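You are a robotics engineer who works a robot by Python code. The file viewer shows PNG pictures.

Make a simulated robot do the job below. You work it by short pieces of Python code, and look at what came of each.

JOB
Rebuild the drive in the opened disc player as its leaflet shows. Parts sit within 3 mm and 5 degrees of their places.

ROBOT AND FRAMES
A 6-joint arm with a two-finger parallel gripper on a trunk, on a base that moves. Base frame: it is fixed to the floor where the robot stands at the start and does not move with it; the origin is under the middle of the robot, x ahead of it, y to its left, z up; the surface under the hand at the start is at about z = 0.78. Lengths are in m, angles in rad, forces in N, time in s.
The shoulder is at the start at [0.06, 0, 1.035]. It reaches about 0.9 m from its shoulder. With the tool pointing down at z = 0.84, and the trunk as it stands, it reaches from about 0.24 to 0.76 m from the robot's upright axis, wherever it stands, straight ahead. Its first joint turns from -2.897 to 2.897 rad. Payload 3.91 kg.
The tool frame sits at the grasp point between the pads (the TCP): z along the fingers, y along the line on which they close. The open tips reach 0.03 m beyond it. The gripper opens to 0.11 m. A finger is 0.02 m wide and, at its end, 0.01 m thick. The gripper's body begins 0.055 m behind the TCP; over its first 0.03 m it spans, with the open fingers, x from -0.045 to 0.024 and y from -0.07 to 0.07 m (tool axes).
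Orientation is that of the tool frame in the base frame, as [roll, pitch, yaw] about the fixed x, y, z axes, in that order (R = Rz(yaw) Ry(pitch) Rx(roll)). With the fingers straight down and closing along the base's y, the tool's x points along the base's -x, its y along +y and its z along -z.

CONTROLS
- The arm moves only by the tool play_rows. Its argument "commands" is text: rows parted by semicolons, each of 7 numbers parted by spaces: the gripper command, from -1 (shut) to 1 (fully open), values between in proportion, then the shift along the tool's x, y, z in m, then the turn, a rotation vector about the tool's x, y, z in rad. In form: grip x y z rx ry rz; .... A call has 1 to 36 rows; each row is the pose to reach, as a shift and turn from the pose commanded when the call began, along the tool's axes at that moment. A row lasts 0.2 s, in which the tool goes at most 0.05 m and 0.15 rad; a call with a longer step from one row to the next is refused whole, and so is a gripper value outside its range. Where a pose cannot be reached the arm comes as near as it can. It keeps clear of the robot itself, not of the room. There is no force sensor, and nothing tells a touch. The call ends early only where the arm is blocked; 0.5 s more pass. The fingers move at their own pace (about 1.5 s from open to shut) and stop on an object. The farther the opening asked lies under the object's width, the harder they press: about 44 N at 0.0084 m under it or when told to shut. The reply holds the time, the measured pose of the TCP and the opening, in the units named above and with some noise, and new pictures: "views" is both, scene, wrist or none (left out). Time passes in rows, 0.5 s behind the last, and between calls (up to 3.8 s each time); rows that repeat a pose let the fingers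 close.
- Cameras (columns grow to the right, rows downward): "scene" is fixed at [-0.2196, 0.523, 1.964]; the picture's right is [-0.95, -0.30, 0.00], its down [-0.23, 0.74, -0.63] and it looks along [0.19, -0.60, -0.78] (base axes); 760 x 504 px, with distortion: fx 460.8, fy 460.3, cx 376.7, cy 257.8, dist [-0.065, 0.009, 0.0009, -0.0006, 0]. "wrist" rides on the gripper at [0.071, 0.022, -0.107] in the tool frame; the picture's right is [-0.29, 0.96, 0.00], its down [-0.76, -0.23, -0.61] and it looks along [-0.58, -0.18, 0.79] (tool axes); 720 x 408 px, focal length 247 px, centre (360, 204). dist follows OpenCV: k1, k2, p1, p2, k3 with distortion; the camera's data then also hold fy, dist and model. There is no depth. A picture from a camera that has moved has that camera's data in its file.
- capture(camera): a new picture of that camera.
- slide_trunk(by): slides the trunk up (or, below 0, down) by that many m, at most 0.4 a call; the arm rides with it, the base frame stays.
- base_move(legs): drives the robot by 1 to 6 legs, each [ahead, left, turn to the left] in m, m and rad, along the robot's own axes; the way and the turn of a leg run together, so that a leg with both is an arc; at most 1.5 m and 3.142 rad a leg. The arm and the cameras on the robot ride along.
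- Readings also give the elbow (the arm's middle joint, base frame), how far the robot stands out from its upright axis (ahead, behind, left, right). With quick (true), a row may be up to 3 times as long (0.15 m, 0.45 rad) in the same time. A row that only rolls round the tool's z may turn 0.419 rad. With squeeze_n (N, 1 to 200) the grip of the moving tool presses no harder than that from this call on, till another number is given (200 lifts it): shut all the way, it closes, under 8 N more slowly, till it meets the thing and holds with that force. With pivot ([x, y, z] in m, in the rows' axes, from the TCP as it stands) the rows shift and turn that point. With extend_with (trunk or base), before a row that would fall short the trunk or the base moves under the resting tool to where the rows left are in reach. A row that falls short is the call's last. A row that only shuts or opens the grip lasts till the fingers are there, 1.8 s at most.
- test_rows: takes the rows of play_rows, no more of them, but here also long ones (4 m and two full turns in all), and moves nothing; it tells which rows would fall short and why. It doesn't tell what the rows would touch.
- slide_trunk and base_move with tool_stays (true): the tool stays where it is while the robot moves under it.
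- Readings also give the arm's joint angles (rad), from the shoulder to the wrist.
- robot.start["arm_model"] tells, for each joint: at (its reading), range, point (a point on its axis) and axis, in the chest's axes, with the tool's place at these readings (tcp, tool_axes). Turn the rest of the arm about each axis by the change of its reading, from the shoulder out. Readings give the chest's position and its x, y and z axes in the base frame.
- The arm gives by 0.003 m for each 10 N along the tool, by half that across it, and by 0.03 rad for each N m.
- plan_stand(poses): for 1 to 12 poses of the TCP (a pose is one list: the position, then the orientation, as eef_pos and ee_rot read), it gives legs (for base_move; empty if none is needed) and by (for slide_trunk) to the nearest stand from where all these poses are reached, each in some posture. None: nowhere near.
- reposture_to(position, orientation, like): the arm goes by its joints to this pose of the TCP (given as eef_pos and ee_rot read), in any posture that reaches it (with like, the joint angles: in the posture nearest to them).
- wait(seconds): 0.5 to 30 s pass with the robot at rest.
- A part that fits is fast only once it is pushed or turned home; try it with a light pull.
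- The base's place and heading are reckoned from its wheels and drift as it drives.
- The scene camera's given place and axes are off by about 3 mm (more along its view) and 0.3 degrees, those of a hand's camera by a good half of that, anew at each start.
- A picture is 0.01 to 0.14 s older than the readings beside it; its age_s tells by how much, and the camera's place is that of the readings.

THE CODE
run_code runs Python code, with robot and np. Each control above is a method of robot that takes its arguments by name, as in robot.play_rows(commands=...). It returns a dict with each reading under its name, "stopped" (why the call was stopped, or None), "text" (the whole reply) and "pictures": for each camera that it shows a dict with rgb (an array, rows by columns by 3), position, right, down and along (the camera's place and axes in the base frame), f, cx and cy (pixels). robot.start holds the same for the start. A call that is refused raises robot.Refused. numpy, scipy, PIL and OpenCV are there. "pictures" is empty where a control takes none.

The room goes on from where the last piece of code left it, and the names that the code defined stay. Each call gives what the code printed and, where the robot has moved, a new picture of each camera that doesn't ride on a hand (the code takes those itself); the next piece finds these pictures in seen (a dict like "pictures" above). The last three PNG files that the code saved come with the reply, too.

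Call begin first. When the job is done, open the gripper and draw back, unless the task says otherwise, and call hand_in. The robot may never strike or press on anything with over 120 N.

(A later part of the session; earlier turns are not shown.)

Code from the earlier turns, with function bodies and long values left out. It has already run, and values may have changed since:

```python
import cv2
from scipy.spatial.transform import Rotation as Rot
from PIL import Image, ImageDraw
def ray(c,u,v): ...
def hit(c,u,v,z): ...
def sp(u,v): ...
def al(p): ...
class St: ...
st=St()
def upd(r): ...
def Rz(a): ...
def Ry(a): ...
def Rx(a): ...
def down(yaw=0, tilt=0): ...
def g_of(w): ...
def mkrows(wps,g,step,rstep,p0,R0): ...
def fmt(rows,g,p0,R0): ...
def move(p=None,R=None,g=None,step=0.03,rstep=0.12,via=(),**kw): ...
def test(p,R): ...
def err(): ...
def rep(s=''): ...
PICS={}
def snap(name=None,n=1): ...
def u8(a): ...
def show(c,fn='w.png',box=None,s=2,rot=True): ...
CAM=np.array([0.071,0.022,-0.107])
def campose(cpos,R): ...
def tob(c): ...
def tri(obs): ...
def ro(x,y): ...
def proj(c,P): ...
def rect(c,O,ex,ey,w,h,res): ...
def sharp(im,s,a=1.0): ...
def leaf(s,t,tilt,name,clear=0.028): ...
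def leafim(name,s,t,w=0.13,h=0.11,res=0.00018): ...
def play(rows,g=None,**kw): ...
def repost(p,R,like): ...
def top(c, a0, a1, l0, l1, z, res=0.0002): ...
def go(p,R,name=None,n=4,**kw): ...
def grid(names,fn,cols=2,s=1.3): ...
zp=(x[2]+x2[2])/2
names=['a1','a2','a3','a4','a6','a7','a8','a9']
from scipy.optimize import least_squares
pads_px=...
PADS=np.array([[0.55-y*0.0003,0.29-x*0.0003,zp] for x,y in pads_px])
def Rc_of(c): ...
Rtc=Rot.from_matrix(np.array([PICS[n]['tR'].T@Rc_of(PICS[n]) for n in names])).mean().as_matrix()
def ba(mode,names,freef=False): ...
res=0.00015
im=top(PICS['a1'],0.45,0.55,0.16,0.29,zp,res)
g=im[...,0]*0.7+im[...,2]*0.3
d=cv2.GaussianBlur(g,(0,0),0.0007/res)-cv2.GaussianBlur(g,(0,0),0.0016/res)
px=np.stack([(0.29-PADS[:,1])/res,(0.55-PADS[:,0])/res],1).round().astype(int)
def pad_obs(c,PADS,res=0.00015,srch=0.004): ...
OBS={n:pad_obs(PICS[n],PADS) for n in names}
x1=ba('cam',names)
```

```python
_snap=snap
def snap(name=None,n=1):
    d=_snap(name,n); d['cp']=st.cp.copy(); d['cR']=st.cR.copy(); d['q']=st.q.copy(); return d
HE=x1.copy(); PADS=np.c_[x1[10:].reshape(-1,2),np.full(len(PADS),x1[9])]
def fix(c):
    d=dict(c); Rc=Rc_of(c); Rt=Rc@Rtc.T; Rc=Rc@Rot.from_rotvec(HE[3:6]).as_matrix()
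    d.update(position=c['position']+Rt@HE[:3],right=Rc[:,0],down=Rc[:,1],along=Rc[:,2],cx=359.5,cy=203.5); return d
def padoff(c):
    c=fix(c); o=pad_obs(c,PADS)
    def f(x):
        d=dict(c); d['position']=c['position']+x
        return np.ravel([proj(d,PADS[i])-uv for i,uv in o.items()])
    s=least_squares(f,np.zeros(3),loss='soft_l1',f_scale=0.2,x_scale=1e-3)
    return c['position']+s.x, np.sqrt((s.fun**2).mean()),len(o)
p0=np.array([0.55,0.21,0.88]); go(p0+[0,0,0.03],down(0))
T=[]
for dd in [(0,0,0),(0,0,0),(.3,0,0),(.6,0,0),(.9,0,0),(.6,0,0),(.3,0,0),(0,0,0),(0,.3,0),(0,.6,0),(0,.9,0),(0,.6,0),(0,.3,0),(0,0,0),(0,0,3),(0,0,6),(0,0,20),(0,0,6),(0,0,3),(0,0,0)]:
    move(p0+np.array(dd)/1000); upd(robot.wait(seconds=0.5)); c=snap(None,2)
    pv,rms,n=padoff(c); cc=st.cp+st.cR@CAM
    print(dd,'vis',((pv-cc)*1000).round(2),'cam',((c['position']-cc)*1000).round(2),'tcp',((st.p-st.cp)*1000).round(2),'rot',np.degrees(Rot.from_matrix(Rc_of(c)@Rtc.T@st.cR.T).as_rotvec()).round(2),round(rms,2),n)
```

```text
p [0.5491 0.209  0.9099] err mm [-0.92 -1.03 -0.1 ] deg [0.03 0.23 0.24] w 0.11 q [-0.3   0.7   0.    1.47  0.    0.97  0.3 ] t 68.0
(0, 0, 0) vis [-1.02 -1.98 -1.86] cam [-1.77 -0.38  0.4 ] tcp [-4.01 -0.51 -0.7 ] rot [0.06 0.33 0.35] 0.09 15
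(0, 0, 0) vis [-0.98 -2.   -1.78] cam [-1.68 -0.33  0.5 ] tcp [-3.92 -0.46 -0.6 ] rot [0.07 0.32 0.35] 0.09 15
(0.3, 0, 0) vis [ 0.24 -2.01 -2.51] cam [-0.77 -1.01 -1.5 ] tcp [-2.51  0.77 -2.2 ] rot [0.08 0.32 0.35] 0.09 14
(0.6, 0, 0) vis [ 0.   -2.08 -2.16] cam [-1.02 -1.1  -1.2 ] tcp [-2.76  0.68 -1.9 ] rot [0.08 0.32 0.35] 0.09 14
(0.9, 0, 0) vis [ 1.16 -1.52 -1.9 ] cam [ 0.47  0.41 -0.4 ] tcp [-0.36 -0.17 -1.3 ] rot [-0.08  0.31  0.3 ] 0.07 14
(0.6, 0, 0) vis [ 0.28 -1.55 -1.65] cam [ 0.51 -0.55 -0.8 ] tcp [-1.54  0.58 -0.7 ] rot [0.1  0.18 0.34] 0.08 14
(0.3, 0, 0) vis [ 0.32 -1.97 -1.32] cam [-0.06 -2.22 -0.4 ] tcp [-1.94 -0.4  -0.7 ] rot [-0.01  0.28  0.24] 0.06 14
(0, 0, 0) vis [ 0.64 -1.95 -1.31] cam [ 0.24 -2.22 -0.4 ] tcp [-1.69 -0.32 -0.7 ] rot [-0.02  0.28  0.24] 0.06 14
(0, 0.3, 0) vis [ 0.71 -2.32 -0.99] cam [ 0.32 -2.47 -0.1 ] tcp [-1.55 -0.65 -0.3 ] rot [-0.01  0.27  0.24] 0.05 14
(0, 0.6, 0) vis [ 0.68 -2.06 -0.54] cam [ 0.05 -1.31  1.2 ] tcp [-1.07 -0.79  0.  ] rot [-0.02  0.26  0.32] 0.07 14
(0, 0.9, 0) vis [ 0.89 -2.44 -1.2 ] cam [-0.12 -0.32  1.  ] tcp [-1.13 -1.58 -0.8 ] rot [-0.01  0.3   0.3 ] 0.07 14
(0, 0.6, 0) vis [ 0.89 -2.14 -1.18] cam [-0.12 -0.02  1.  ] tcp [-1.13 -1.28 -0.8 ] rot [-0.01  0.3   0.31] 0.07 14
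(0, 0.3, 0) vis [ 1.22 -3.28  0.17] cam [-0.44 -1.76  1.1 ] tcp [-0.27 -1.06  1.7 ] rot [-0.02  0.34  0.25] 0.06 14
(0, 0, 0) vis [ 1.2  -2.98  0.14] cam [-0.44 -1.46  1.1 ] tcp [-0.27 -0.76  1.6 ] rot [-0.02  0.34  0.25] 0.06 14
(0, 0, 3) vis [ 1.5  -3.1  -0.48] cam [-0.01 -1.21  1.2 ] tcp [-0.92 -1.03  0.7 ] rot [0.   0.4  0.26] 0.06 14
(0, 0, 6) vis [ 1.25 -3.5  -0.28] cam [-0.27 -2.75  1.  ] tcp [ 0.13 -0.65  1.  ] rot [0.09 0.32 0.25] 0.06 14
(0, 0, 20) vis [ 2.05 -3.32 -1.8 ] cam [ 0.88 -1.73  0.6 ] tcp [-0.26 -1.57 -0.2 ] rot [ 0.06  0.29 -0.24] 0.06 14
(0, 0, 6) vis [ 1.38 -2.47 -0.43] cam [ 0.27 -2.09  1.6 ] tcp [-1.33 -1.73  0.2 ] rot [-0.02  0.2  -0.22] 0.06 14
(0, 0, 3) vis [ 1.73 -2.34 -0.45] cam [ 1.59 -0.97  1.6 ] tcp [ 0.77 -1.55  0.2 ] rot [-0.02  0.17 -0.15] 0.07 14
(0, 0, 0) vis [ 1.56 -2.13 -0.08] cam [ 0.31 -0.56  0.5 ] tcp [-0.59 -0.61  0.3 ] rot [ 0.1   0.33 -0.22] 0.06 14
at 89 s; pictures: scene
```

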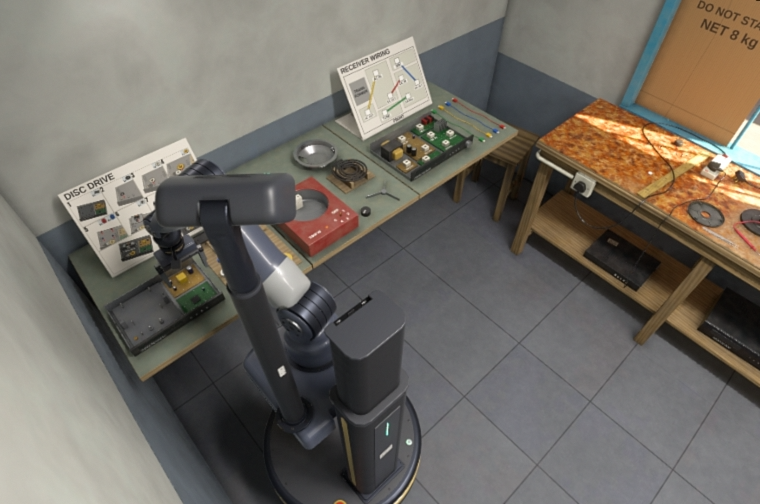

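```python
def camx(c,x):
    d=dict(c); Rc=Rot.from_rotvec(x[3:6]).as_matrix()@Rc_of(c)
    d.update(position=c['position']+x[:3],right=Rc[:,0],down=Rc[:,1],along=Rc[:,2]); return d
def pnp(c,P,uv,sp=0.0008,sr=0.0018,spx=0.1):
    def f(x): return np.r_[((proj(camx(c,x),P)-uv)/spx).ravel(),x[:3]/sp,x[3:]/sr]
    s=least_squares(f,np.zeros(6),loss='soft_l1',f_scale=2,x_scale=1e-3)
    return camx(c,s.x),np.sqrt((s.fun[:-6]**2).mean())*spx
def toolpose(c):
    Rt=Rc_of(c)@Rot.from_rotvec(HE[3:6]).as_matrix().T@Rtc.T
    return c['position']-Rt@(CAM+HE[:3]),Rt
def padpose(c):
    c=fix(c); o=pad_obs(c,PADS); k=list(o)
    d,rms=pnp(c,PADS[k],np.array([o[i] for i in k])); p,R=toolpose(d); return p,R,rms
def steptest(seq,p0):
    for dd in seq:
        move(p0+np.array(dd)/1000); upd(robot.wait(seconds=0.5)); c=snap(None,2)
        p,R,rms=padpose(c); tip=p+R[:,2]*0.03
        print(dd,'tip',((tip-(p0+st.cR[:,2]*.03))*1000).round(2),'err',((tip-(st.cp+st.cR[:,2]*.03))*1000).round(2),'rot',np.degrees(Rot.from_matrix(R@st.cR.T).as_rotvec()).round(2),round(rms,2),st.q,st.r['chest position'])
p0=np.array([0.55,0.21,0.88])
steptest([(0,0,0),(0,0,0),(1,0,0),(2,0,0),(3,0,0),(2,0,0),(1,0,0),(0,0,0),(0,1,0),(0,2,0),(0,3,0),(0,2,0),(0,1,0),(0,0,0),(0,0,20),(0,0,15),(0,0,10),(0,0,5),(0,0,0),(0,0,20),(0,0,0),(0,0,20),(0,0,0)],p0)
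```

```text
(0, 0, 0) tip [ 0.73 -0.36  0.69] err [ 0.73 -0.36  0.69] rot [ 0.1   0.25 -0.22] 0.06 [-0.298  0.761  0.     1.482  0.002  0.901  0.314] [0.0657, 0.0338, 1.0341]
(0, 0, 0) tip [ 0.73 -0.36  0.68] err [ 0.73 -0.36  0.68] rot [ 0.1   0.25 -0.22] 0.06 [-0.298  0.761  0.     1.482  0.002  0.901  0.314] [0.0657, 0.0338, 1.0341]
(1, 0, 0) tip [ 1.5  -0.92  0.06] err [ 0.5  -0.92  0.06] rot [-0.07  0.18 -0.23] 0.07 [-0.297  0.764  0.     1.48   0.002  0.901  0.312] [0.0657, 0.0338, 1.0341]
(2, 0, 0) tip [ 3.   -0.91  0.3 ] err [ 1.   -0.91  0.3 ] rot [-0.06  0.21 -0.24] 0.06 [-0.295  0.766  0.     1.475  0.002  0.904  0.312] [0.0657, 0.0338, 1.0341]
(3, 0, 0) tip [ 3.72 -0.37  0.99] err [ 0.72 -0.37  0.99] rot [-0.02  0.13 -0.24] 0.06 [-0.297  0.766  0.     1.471  0.002  0.908  0.312] [0.0657, 0.0338, 1.0341]
(2, 0, 0) tip [2.34 0.13 1.34] err [0.34 0.13 1.34] rot [-0.03  0.18 -0.23] 0.06 [-0.298  0.763  0.     1.475  0.002  0.906  0.314] [0.0657, 0.0338, 1.0341]
(1, 0, 0) tip [ 2.32 -0.04  0.7 ] err [ 1.32 -0.04  0.7 ] rot [ 0.07  0.12 -0.22] 0.05 [-0.298  0.764  0.     1.475  0.002  0.904  0.314] [0.0657, 0.0338, 1.0341]
(0, 0, 0) tip [ 1.36 -1.3   0.42] err [ 1.36 -1.3   0.42] rot [ 0.09  0.13 -0.23] 0.05 [-0.297  0.763  0.     1.48   0.002  0.901  0.312] [0.0657, 0.0338, 1.0341]
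(0, 1, 0) tip [0.68 0.89 0.65] err [ 0.68 -0.11  0.65] rot [-0.04  0.2  -0.24] 0.06 [-0.3    0.761  0.     1.482  0.002  0.902  0.318] [0.0657, 0.0338, 1.0341]
(0, 2, 0) tip [0.59 2.19 0.05] err [0.59 0.19 0.05] rot [-0.01  0.14 -0.24] 0.06 [-0.304  0.764  0.     1.48   0.002  0.901  0.319] [0.0657, 0.0338, 1.0341]
(0, 3, 0) tip [0.55 3.59 0.33] err [0.55 0.59 0.33] rot [-0.01  0.12 -0.21] 0.05 [-0.305  0.764  0.     1.478  0.002  0.902  0.323] [0.0657, 0.0338, 1.0341]
(0, 2, 0) tip [0.92 2.12 0.49] err [0.92 0.12 0.49] rot [-0.04  0.3  -0.23] 0.06 [-0.304  0.763  0.     1.478  0.002  0.902  0.319] [0.0657, 0.0338, 1.0341]
(0, 1, 0) tip [ 1.03 -0.15  0.56] err [ 1.03 -1.15  0.56] rot [ 0.    0.17 -0.24] 0.05 [-0.298  0.763  0.     1.48   0.002  0.901  0.314] [0.0657, 0.0338, 1.0341]
(0, 0, 0) tip [ 1.04 -0.13  0.58] err [ 1.04 -0.13  0.58] rot [ 0.    0.18 -0.25] 0.06 [-0.298  0.763  0.     1.48   0.002  0.901  0.314] [0.0657, 0.0338, 1.0341]
(0, 0, 20) tip [ 0.69 -0.48 20.85] err [ 0.69 -0.48  0.85] rot [-0.    0.24 -0.23] 0.05 [-0.298  0.724  0.     1.473  0.002  0.948  0.314] [0.0656, 0.0338, 1.0341]
(0, 0, 15) tip [-0.05  0.17 15.26] err [-0.05  0.17  0.26] rot [ 0.    0.18 -0.23] 0.05 [-0.3    0.733  0.     1.478  0.002  0.934  0.316] [0.0656, 0.0338, 1.0341]
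(0, 0, 10) tip [ 0.34 -0.3  10.47] err [ 0.34 -0.3   0.47] rot [ 0.    0.23 -0.22] 0.05 [-0.298  0.742  0.     1.48   0.002  0.923  0.314] [0.0656, 0.0338, 1.0341]
(0, 0, 5) tip [1.09 0.35 4.64] err [ 1.09  0.35 -0.36] rot [ 0.06  0.25 -0.22] 0.06 [-0.3    0.754  0.     1.478  0.002  0.911  0.316] [0.0657, 0.0338, 1.0341]
(0, 0, 0) tip [ 0.47 -0.39 -0.04] err [ 0.47 -0.39 -0.04] rot [-0.03  0.26 -0.23] 0.05 [-0.298  0.763  0.     1.484  0.002  0.899  0.314] [0.0657, 0.0338, 1.0341]
(0, 0, 20) tip [ 0.93 -0.35 20.62] err [ 0.93 -0.35  0.62] rot [ 0.05  0.17 -0.22] 0.07 [-0.298  0.724  0.     1.471  0.002  0.948  0.314] [0.0656, 0.0338, 1.0341]
(0, 0, 0) tip [0.48 1.08 0.75] err [0.48 1.08 0.75] rot [ 0.06  0.22 -0.22] 0.06 [-0.302  0.761  0.     1.482  0.002  0.901  0.318] [0.0657, 0.0338, 1.0341]
(0, 0, 20) tip [-0.3   0.24 21.22] err [-0.3   0.24  1.22] rot [-0.01  0.15 -0.22] 0.06 [-0.3    0.723  0.     1.475  0.002  0.948  0.316] [0.0656, 0.0338, 1.0341]
(0, 0, 0) tip [-0.03  0.11  0.42] err [-0.03  0.11  0.42] rot [ 0.05  0.21 -0.22] 0.06 [-0.3    0.761  0.     1.485  0.002  0.899  0.316] [0.0657, 0.0338, 1.0341]
at 112 s; pictures: scene
```

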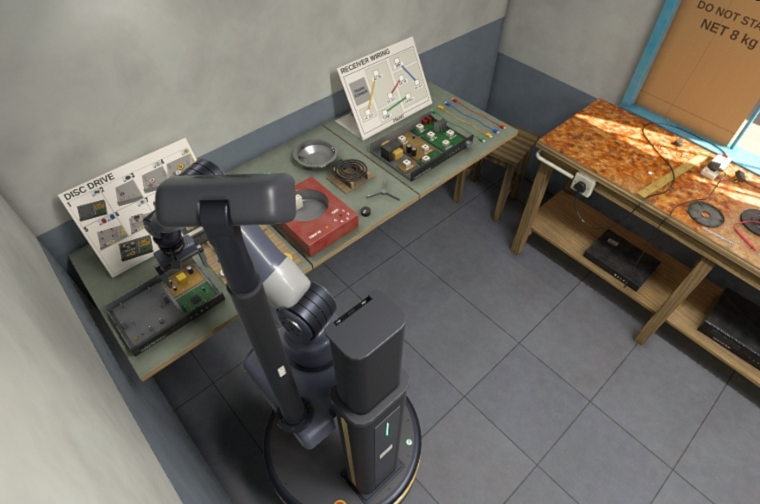

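```python
go([0.47,0.08,0.87],down(0),'b1',n=6)
go([0.47,-0.04,0.87],down(0),'b2',n=6)
go([0.58,-0.02,0.88],down(0),'b3',n=6)
go([0.58,0.07,0.88],down(0),'b4',n=6)
go([0.69,0.05,0.89],down(0),'b5',n=6)
go([0.68,-0.05,0.89],down(0),'b6',n=6)
def half(names,fn,s=2.2,cols=1,box=(0,0,720,260)):
    ims=[np.array(Image.fromarray(u8(sharp(PICS[n]['rgb'],1.5,0.7))).crop(box).rotate(180).resize((int((box[2]-box[0])*s),int((box[3]-box[1])*s)),Image.BICUBIC)) for n in names]
    while len(ims)%cols: ims.append(ims[0]*0)
    Image.fromarray(np.vstack([np.hstack(ims[i:i+cols]) for i in range(0,len(ims),cols)])).save(fn)
half(['b1','b2','b3'],'a.png');half(['b4','b5','b6'],'b.png')
```

```text
b1 p [0.4671 0.078  0.8709] err mm [-2.86 -1.96  0.9 ] deg [-0.03  0.29 -0.22] w 0.11 q [-0.03  0.59  0.    1.86  0.    0.7   0.04] t 114.2
b2 p [ 0.4673 -0.0394  0.8686] err mm [-2.68  0.59 -1.4 ] deg [ 0.03  0.23 -0.22] w 0.11 q [ 0.28  0.62  0.    1.82 -0.    0.71 -0.26] t 116.7
b3 p [ 0.5789 -0.0211  0.8796] err mm [-1.07 -1.1  -0.4 ] deg [ 0.03  0.23 -0.22] w 0.11 q [ 0.19  0.79  0.    1.43  0.    0.92 -0.17] t 118.9
b4 p [0.5784 0.0709 0.8797] err mm [-1.57  0.92 -0.3 ] deg [ 0.03  0.23 -0.22] w 0.11 q [0.   0.77 0.   1.46 0.   0.91 0.02] t 120.5
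b5 p [0.6894 0.0524 0.8889] err mm [-0.64  2.35 -1.1 ] deg [ 0.03  0.23 -0.22] w 0.11 q [ 0.03  1.01  0.    0.96  0.    1.18 -0.02] t 122.3
b6 p [ 0.6812 -0.052   0.8899] err mm [ 1.2  -2.02 -0.1 ] deg [-0.03  0.29 -0.1 ] w 0.11 q [ 0.21  1.02  0.    0.94  0.    1.18 -0.19] t 124.1
at 124 s; pictures: scene, a.png, b.png
```

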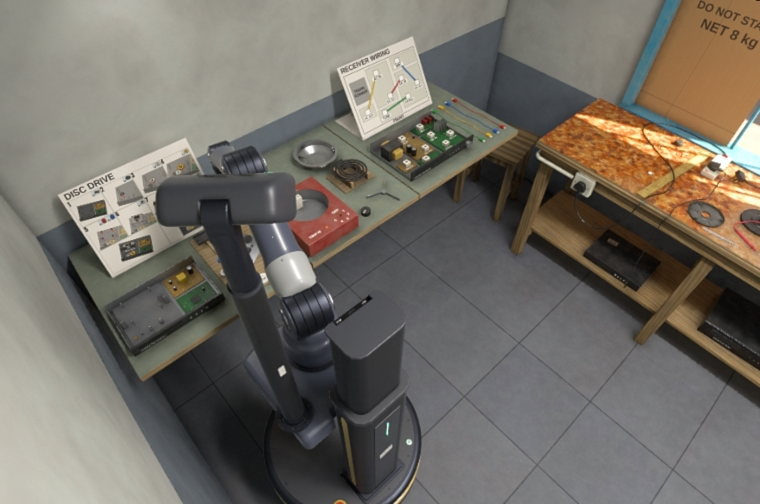

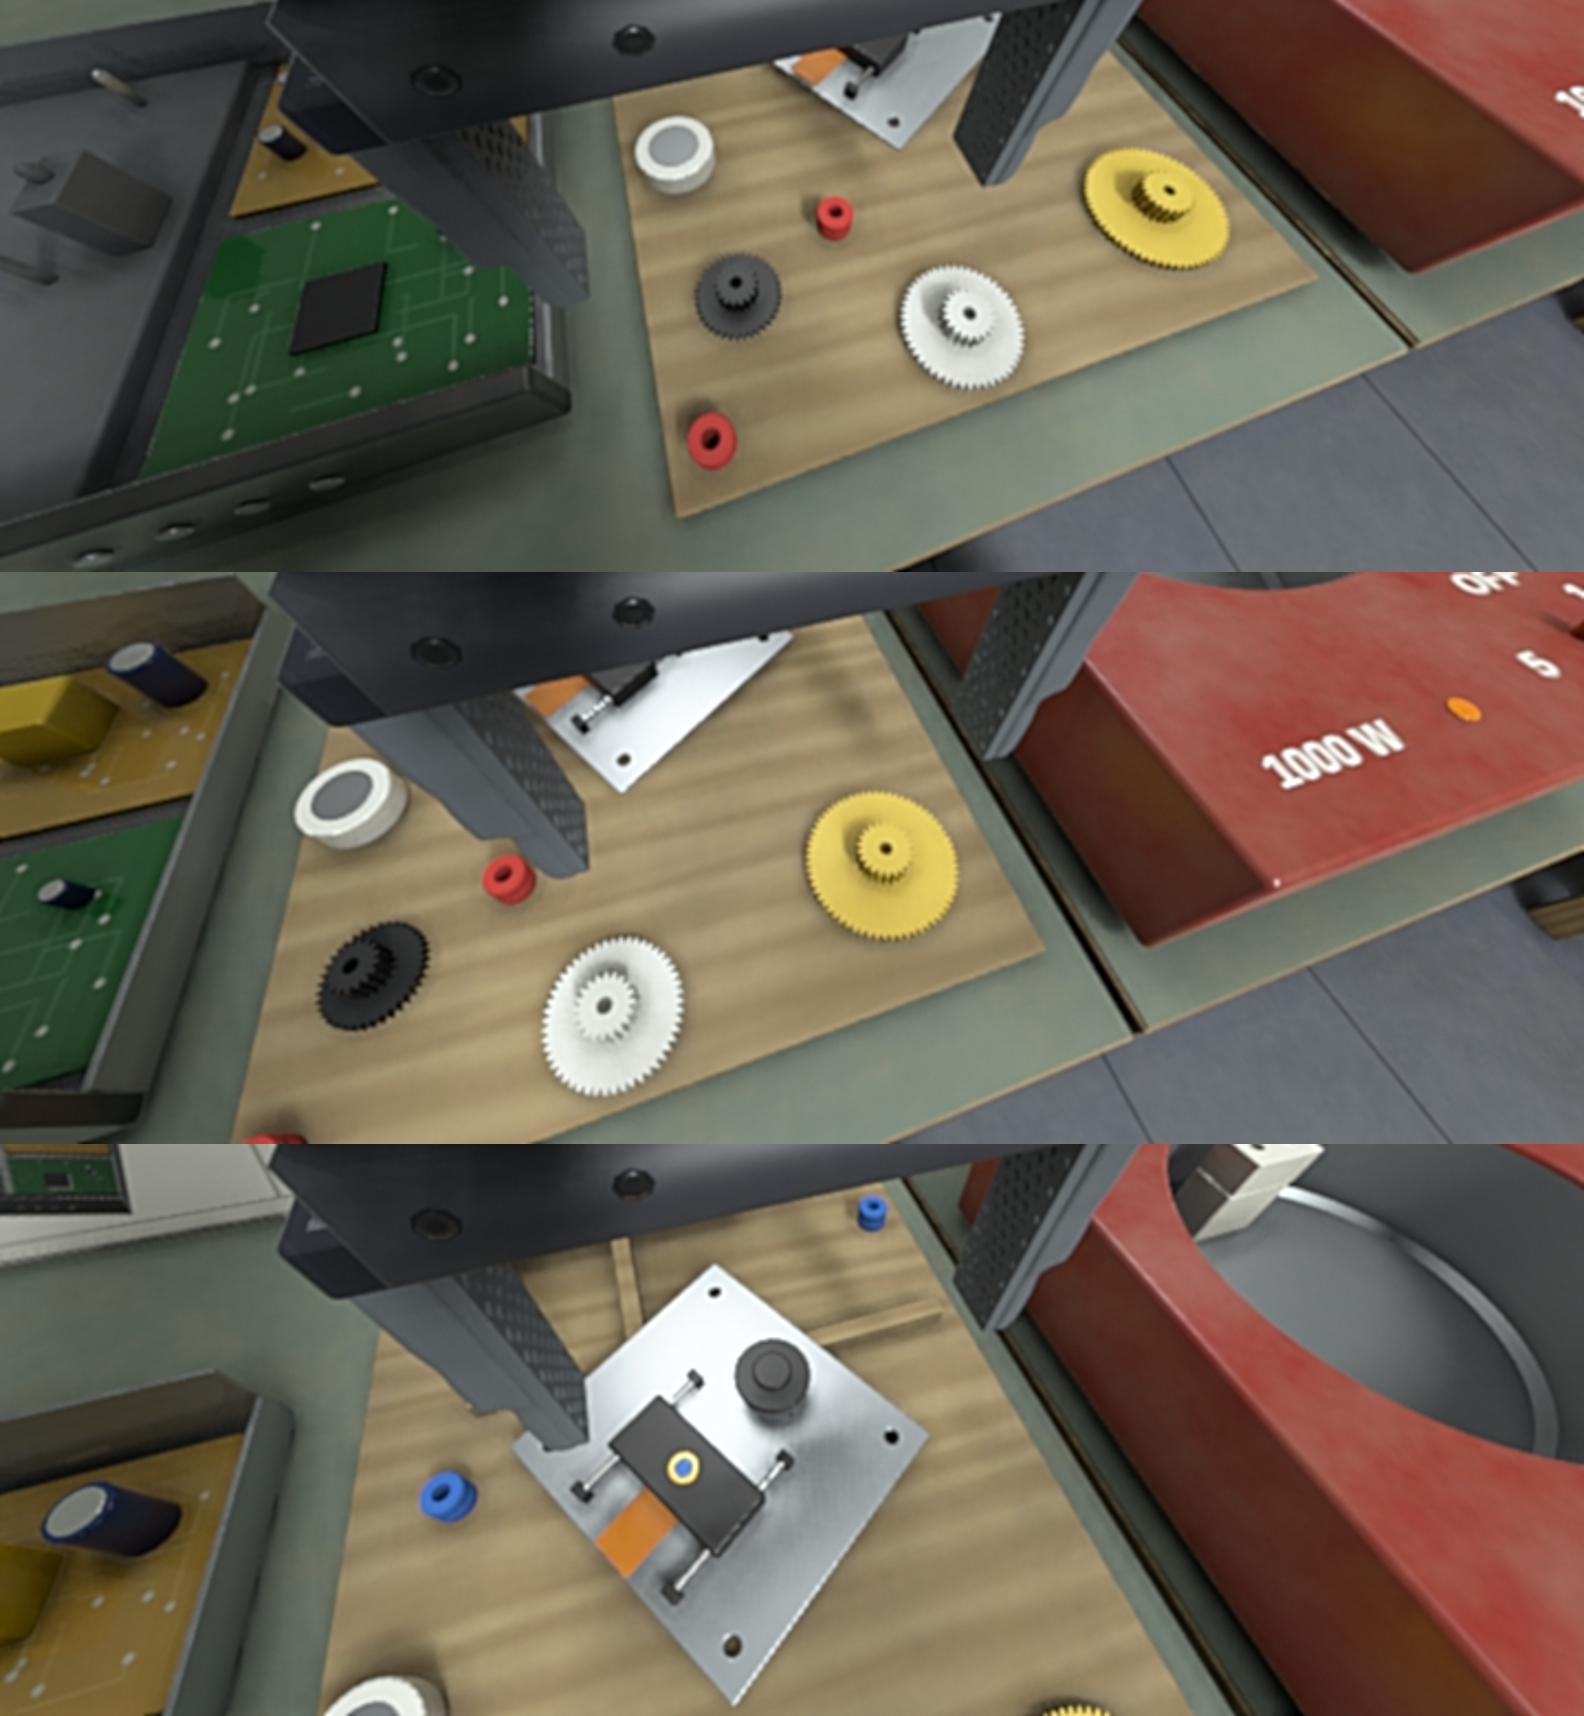

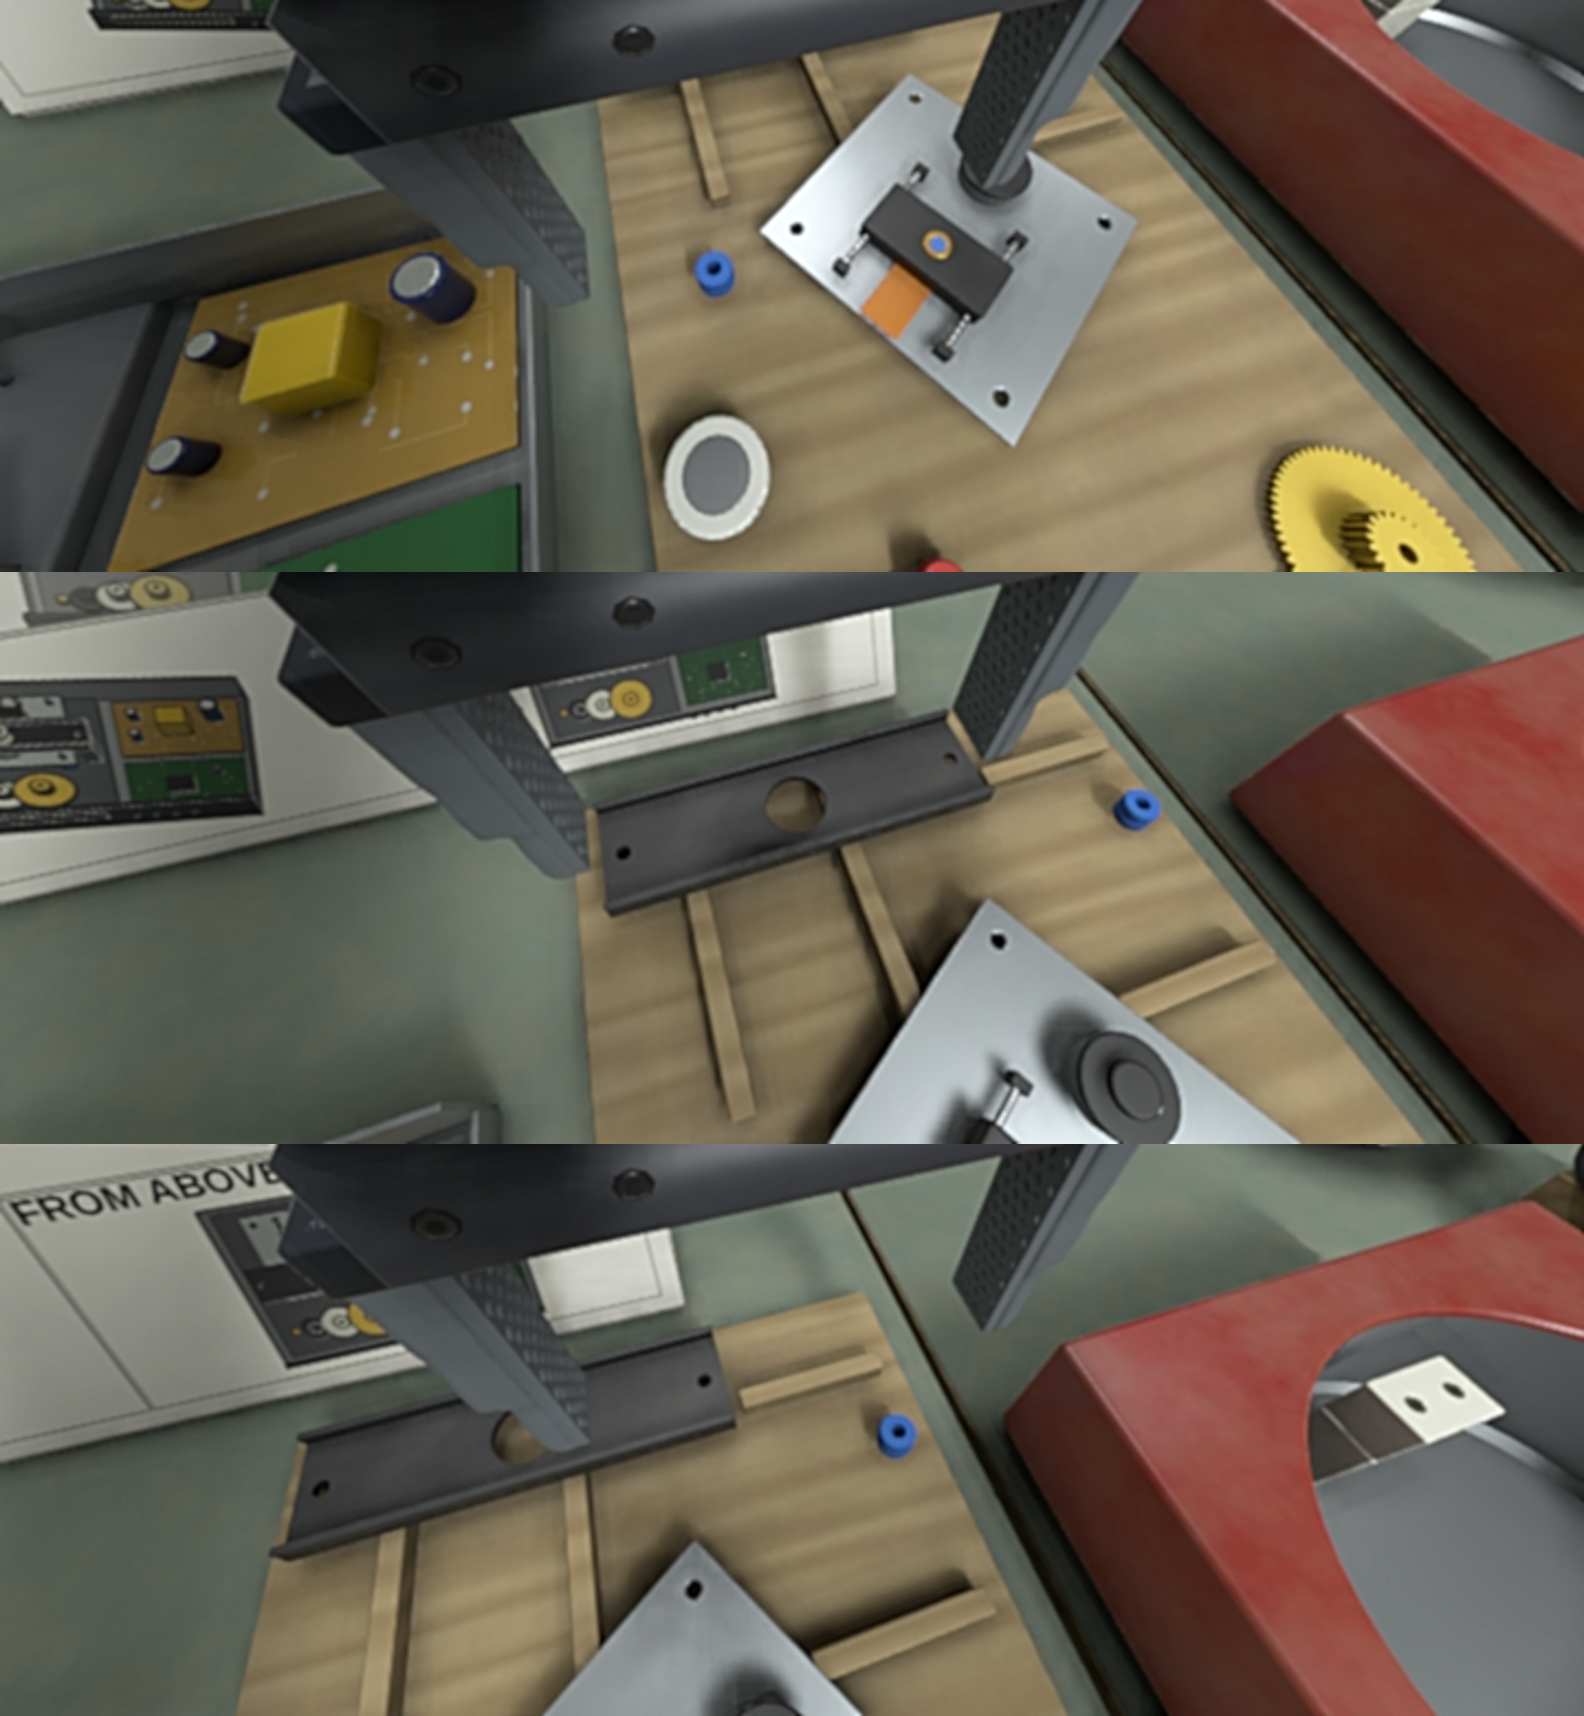

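```python
def hp(x,y,k): y-=572*k; return (720-x/2.2-.5,260-y/2.2-.5)
F={n:fix(PICS[n]) for n in PICS}
def T(name,*o):
    x,res=tri([(F[n],*uv) for n,uv in o]); print(name,x,res); return x
T('black hole',('b1',hp(736,283,0)),('b2',hp(350,965,1)))
T('white hole',('b1',hp(970,313,0)),('b2',hp(604,1005,1)))
T('yellow hole',('b1',hp(1169,190,0)),('b2',hp(886,848,1)),('b4',hp(1408,552,0)))
T('red2',('b1',hp(836,212,0)),('b2',hp(504,875,1)))
T('clamp',('b1',hp(674,146,0)),('b2',hp(341,797,1)),('b4',hp(716,475,0)))
T('board corner',('b1',hp(1316,278,0)),('b2',hp(1045,948,1)))
T('blue1',('b3',hp(441,1494,2)),('b4',hp(714,268,0)))
T('blue2',('b3',hp(873,1207,2)),('b5',hp(1143,804,1)),('b6',hp(899,1432,2)))
T('plate h1',('b3',hp(732,1645,2)),('b4',hp(1002,398,0)))
T('plate h2',('b3',hp(892,1437,2)),('b4',hp(1105,222,0)))
T('plate h3',('b3',hp(714,1292,2)),('b4',hp(915,98,0)),('b5',hp(998,940,1)),('b6',hp(694,1589,2)))
T('lens',('b3',hp(684,1468,2)),('b4',hp(937,244,0)))
T('spindle',('b3',hp(772,1372,2)),('b5',hp(1137,1088,1)))
T('bridge h1',('b5',hp(623,852,1)),('b6',hp(321,1489,2)))
T('bridge h2',('b5',hp(950,759,1)),('b6',hp(704,1380,2)))
T('hotplate corner',('b5',hp(1344,714,1)),('b6',hp(1067,1346,2)))
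def gp(x,y,i): x-=936*(i%2); y-=530*(i//2); return (720-x/1.3-.5,408-y/1.3-.5)
T('back wall top R',('a4',gp(695,294,0)),('a6',gp(714,990,2)))
T('front top R',('a1',ro(1363,737)),('a2',ro(1162,521)))
T('pinion',('a2',ro(502,634)),('a5',gp(1312,301,1)),('a8',gp(676,1326,4)),('a9',gp(1516,1364,5)))
T('pin3',('a1',ro(778,792)),('a2',ro(702,558)),('a5',gp(1330,410,1)))
T('pin2',('a2',ro(618,588)),('a5',gp(1319,354,1)))
T('pin1',('a2',ro(549,611)),('a5',gp(1313,315,1)))
T('dFR',('a1',ro(787,613)),('a2',ro(721,447)),('a5',gp(1420,425,1)),('a9',gp(1413,1460,5)))
T('dFL',('a1',ro(540,694)),('a5',gp(1380,290,1)),('a9',gp(1537,1419,5)))
T('dBR',('a1',ro(721,438)),('a5',gp(1551,379,1)),('a9',gp(1403,1580,5))) 
T('dBL',('a1',ro(526,491)),('a5',gp(1483,263,1)),('a9',gp(1622,1557,5)))
T('postR pin',('a1',ro(834,541)),('a2',ro(758,385)),('a5',gp(1468,457,1)))
T('postL pin',('a1',ro(446,664)),('a5',gp(1388,245,1)))
T('bench corner',('a4',gp(78,446,0)),('a9',gp(1501,1279,5)))
# wall colour border
for n,uv in (('a1',ro(0,485)),('a1',ro(165,222)),('a5',gp(940,160,1))): print(n,F[n]['position'],ray(F[n],*uv))
```

```text
black hole [0.4675 0.0969 0.7998] [0.8 0.8]
white hole [0.4355 0.026  0.7997] [1. 1.]
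yellow hole [ 0.4558 -0.0692  0.7983] [1.1 1.3 0.2]
red2 [0.484  0.055  0.7971] [1.1 1.1]
clamp [0.5274 0.1079 0.8022] [1.1 1.5 0.4]
board corner [ 0.4137 -0.1097  0.7836] [1. 1.]
blue1 [0.5888 0.0957 0.7998] [1. 1.]
blue2 [ 0.671  -0.0911  0.7957] [1.2 1.3 0.7]
plate h1 [0.5221 0.0142 0.7898] [0.8 0.8]
plate h2 [ 0.5654 -0.0548  0.7942] [1.1 1.1]
plate h3 [ 0.6422 -0.0077  0.7989] [1.4 0.6 0.8 0.9]
lens [0.5719 0.0173 0.8062] [1. 1.]
spindle [ 0.5948 -0.0201  0.8096] [1.5 1.5]
bridge h1 [0.7111 0.1115 0.7969] [1.1 1.1]
bridge h2 [ 0.7118 -0.0255  0.7984] [0.6 0.6]
hotplate corner [ 0.6659 -0.1365  0.8477] [0.9 0.9]
back wall top R [0.6449 0.1619 0.8203] [0.2 0.2]
front top R [0.45   0.1604 0.8193] [0.4 0.4]
pinion [0.4902 0.4284 0.798 ] [0.9 1.3 1.6 0.6]
pin3 [0.4925 0.345  0.8112] [1.9 0.5 1.7]
pin2 [0.4919 0.3812 0.8082] [0.5 0.5]
pin1 [0.4913 0.4091 0.8091] [1.5 1.5]
dFR [0.5402 0.3227 0.8139] [0.7 0.3 0.3 0.2]
dFL [0.5398 0.4128 0.8143] [0.8 1.3 1.1]
dBR [0.5994 0.3158 0.8501] [14.4  4.2 16.4]
dBL [0.6198 0.4133 0.8162] [1.2 0.7 0.5]
postR pin [0.5549 0.3004 0.8343] [1.1 0.5 0.7]
postL pin [0.5528 0.4362 0.8336] [0.8 0.8]
bench corner [0.378  0.4774 0.7753] [0.6 0.6]
a1 [0.4977 0.3619 1.008 ] [ 0.4973  0.7062 -0.5039]
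a1 [0.4977 0.3619 1.008 ] [ 0.7684  0.5239 -0.3674]
a5 [0.5215 0.2899 1.0064] [-0.6352  0.6964 -0.334 ]
at 124 s; pictures: none, as the robot has not moved
```

```python
move([0.60,0.20,0.90],down(0))
V=[('c1',[0.63,0.30,0.88],0),('c2',[0.63,0.37,0.88],0),('c3',[0.55,0.37,0.88],0),('c4',[0.50,0.37,0.88],0),('c5',[0.52,0.30,0.88],0),
('c6',[0.52,0.30,0.88],-40),('c7',[0.58,0.28,0.88],-60),('c8',[0.53,0.27,0.89],-90),('c9',[0.58,0.33,0.88],45),('c10',[0.53,0.33,0.88],90),('c11',[0.60,0.33,0.88],90),('c12',[0.54,0.40,0.88],90),('c13',[0.55,0.33,0.88],135),('c14',[0.57,0.35,0.88],180),('c15',[0.49,0.35,0.88],180)]
for n,p,y in V: go(p,down(y),n,n=8)
def enh(c,gain=1.8): 
    return u8((sharp(c['rgb'],1.5,0.8)-25)*gain)
def half(names,fn,s=2.2,cols=1,box=(0,0,720,260),gain=None):
    ims=[np.array(Image.fromarray(enh(PICS[n],gain) if gain else u8(sharp(PICS[n]['rgb'],1.5,0.7))).crop(box).rotate(180).resize((int((box[2]-box[0])*s),int((box[3]-box[1])*s)),Image.BICUBIC)) for n in names]
    while len(ims)%cols: ims.append(ims[0]*0)
    Image.fromarray(np.vstack([np.hstack(ims[i:i+cols]) for i in range(0,len(ims),cols)])).save(fn)
half(['c2','c3','c4'],'a.png',gain=2);half(['c8','c12','c15'],'b.png',gain=2)
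```

```text
c1 p [0.6291 0.2979 0.878 ] err mm [-0.86 -2.09 -2.  ] deg [-0.03  0.29 -0.1 ] w 0.11 q [-0.4   1.    0.    1.02  0.    1.12  0.42] t 128.6
c2 p [0.6305 0.3677 0.8797] err mm [ 0.55 -2.35 -0.3 ] deg [-0.09  0.29 -0.1 ] w 0.11 q [-0.5   1.09  0.    0.84  0.    1.22  0.52] t 130.2
c3 p [0.5499 0.3723 0.8807] err mm [-0.11  2.29  0.7 ] deg [-0.09  0.29 -0.1 ] w 0.11 q [-0.58  0.92  0.    1.18  0.    1.05  0.6 ] t 131.6
c4 p [0.4975 0.3706 0.8828] err mm [-2.53  0.62  2.8 ] deg [-0.09  0.29 -0.1 ] w 0.11 q [-0.64  0.82  0.    1.36  0.    0.96  0.66] t 133.1
c5 p [0.5188 0.2984 0.8833] err mm [-1.19 -1.58  3.3 ] deg [-0.09  0.29 -0.1 ] w 0.11 q [-0.5   0.77  0.    1.45  0.    0.92  0.51] t 134.8
c6 p [0.5202 0.2992 0.8798] err mm [ 0.19 -0.77 -0.2 ] deg [-0.08  0.14  0.14] w 0.11 q [-0.5   0.78  0.    1.45  0.    0.92  1.2 ] t 136.9
c7 p [0.5805 0.2795 0.8787] err mm [ 0.46 -0.46 -1.3 ] deg [-0.14  0.02 -0.03] w 0.11 q [-0.41  0.87  0.    1.27 -0.    1.    1.47] t 138.4
c8 p [0.5295 0.2697 0.8914] err mm [-0.53 -0.33  1.4 ] deg [-0.06  0.09 -0.06] w 0.11 q [-0.43  0.75  0.    1.47  0.    0.93  2.02] t 140.4
c9 p [0.5807 0.3289 0.8803] err mm [ 0.68 -1.1   0.3 ] deg [-0.06 -0.31  0.12] w 0.11 q [-0.49  0.92  0.    1.17 -0.    1.05 -0.28] t 145.3
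c10 p [0.5285 0.3299 0.8803] err mm [-1.55 -0.12  0.3 ] deg [-0.23  0.15 -0.08] w 0.11 q [-0.54  0.82  0.    1.36 -0.    0.96 -1.02] t 147.7
c11 p [0.5995 0.3289 0.8807] err mm [-0.54 -1.13  0.7 ] deg [-0.23  0.26 -0.08] w 0.11 q [-0.48  0.96  0.    1.09 -0.    1.09 -1.08] t 149.1
c12 p [0.5401 0.3995 0.8799] err mm [ 0.13 -0.52 -0.1 ] deg [-0.34  0.15 -0.08] w 0.11 q [-0.64  0.93  0.    1.15  0.    1.06 -0.92] t 150.9
c13 p [0.5496 0.3304 0.8812] err mm [-0.43  0.41  1.2 ] deg [-0.1   0.19 -0.04] w 0.11 q [-0.52  0.86  0.    1.28  0.    1.   -1.82] t 153.2
c14 p [0.569  0.3497 0.8793] err mm [-0.98 -0.35 -0.7 ] deg [-0.21  0.17 -0.07] w 0.11 q [-0.53  0.93  0.    1.16  0.    1.06 -2.59] t 155.5
c15 p [0.4886 0.3487 0.8818] err mm [-1.36 -1.34  1.8 ] deg [-0.21  0.17 -0.07] w 0.11 q [-0.62  0.78  0.    1.45  0.    0.92 -2.51] t 157.0
at 157 s; pictures: scene, a.png, b.png
```

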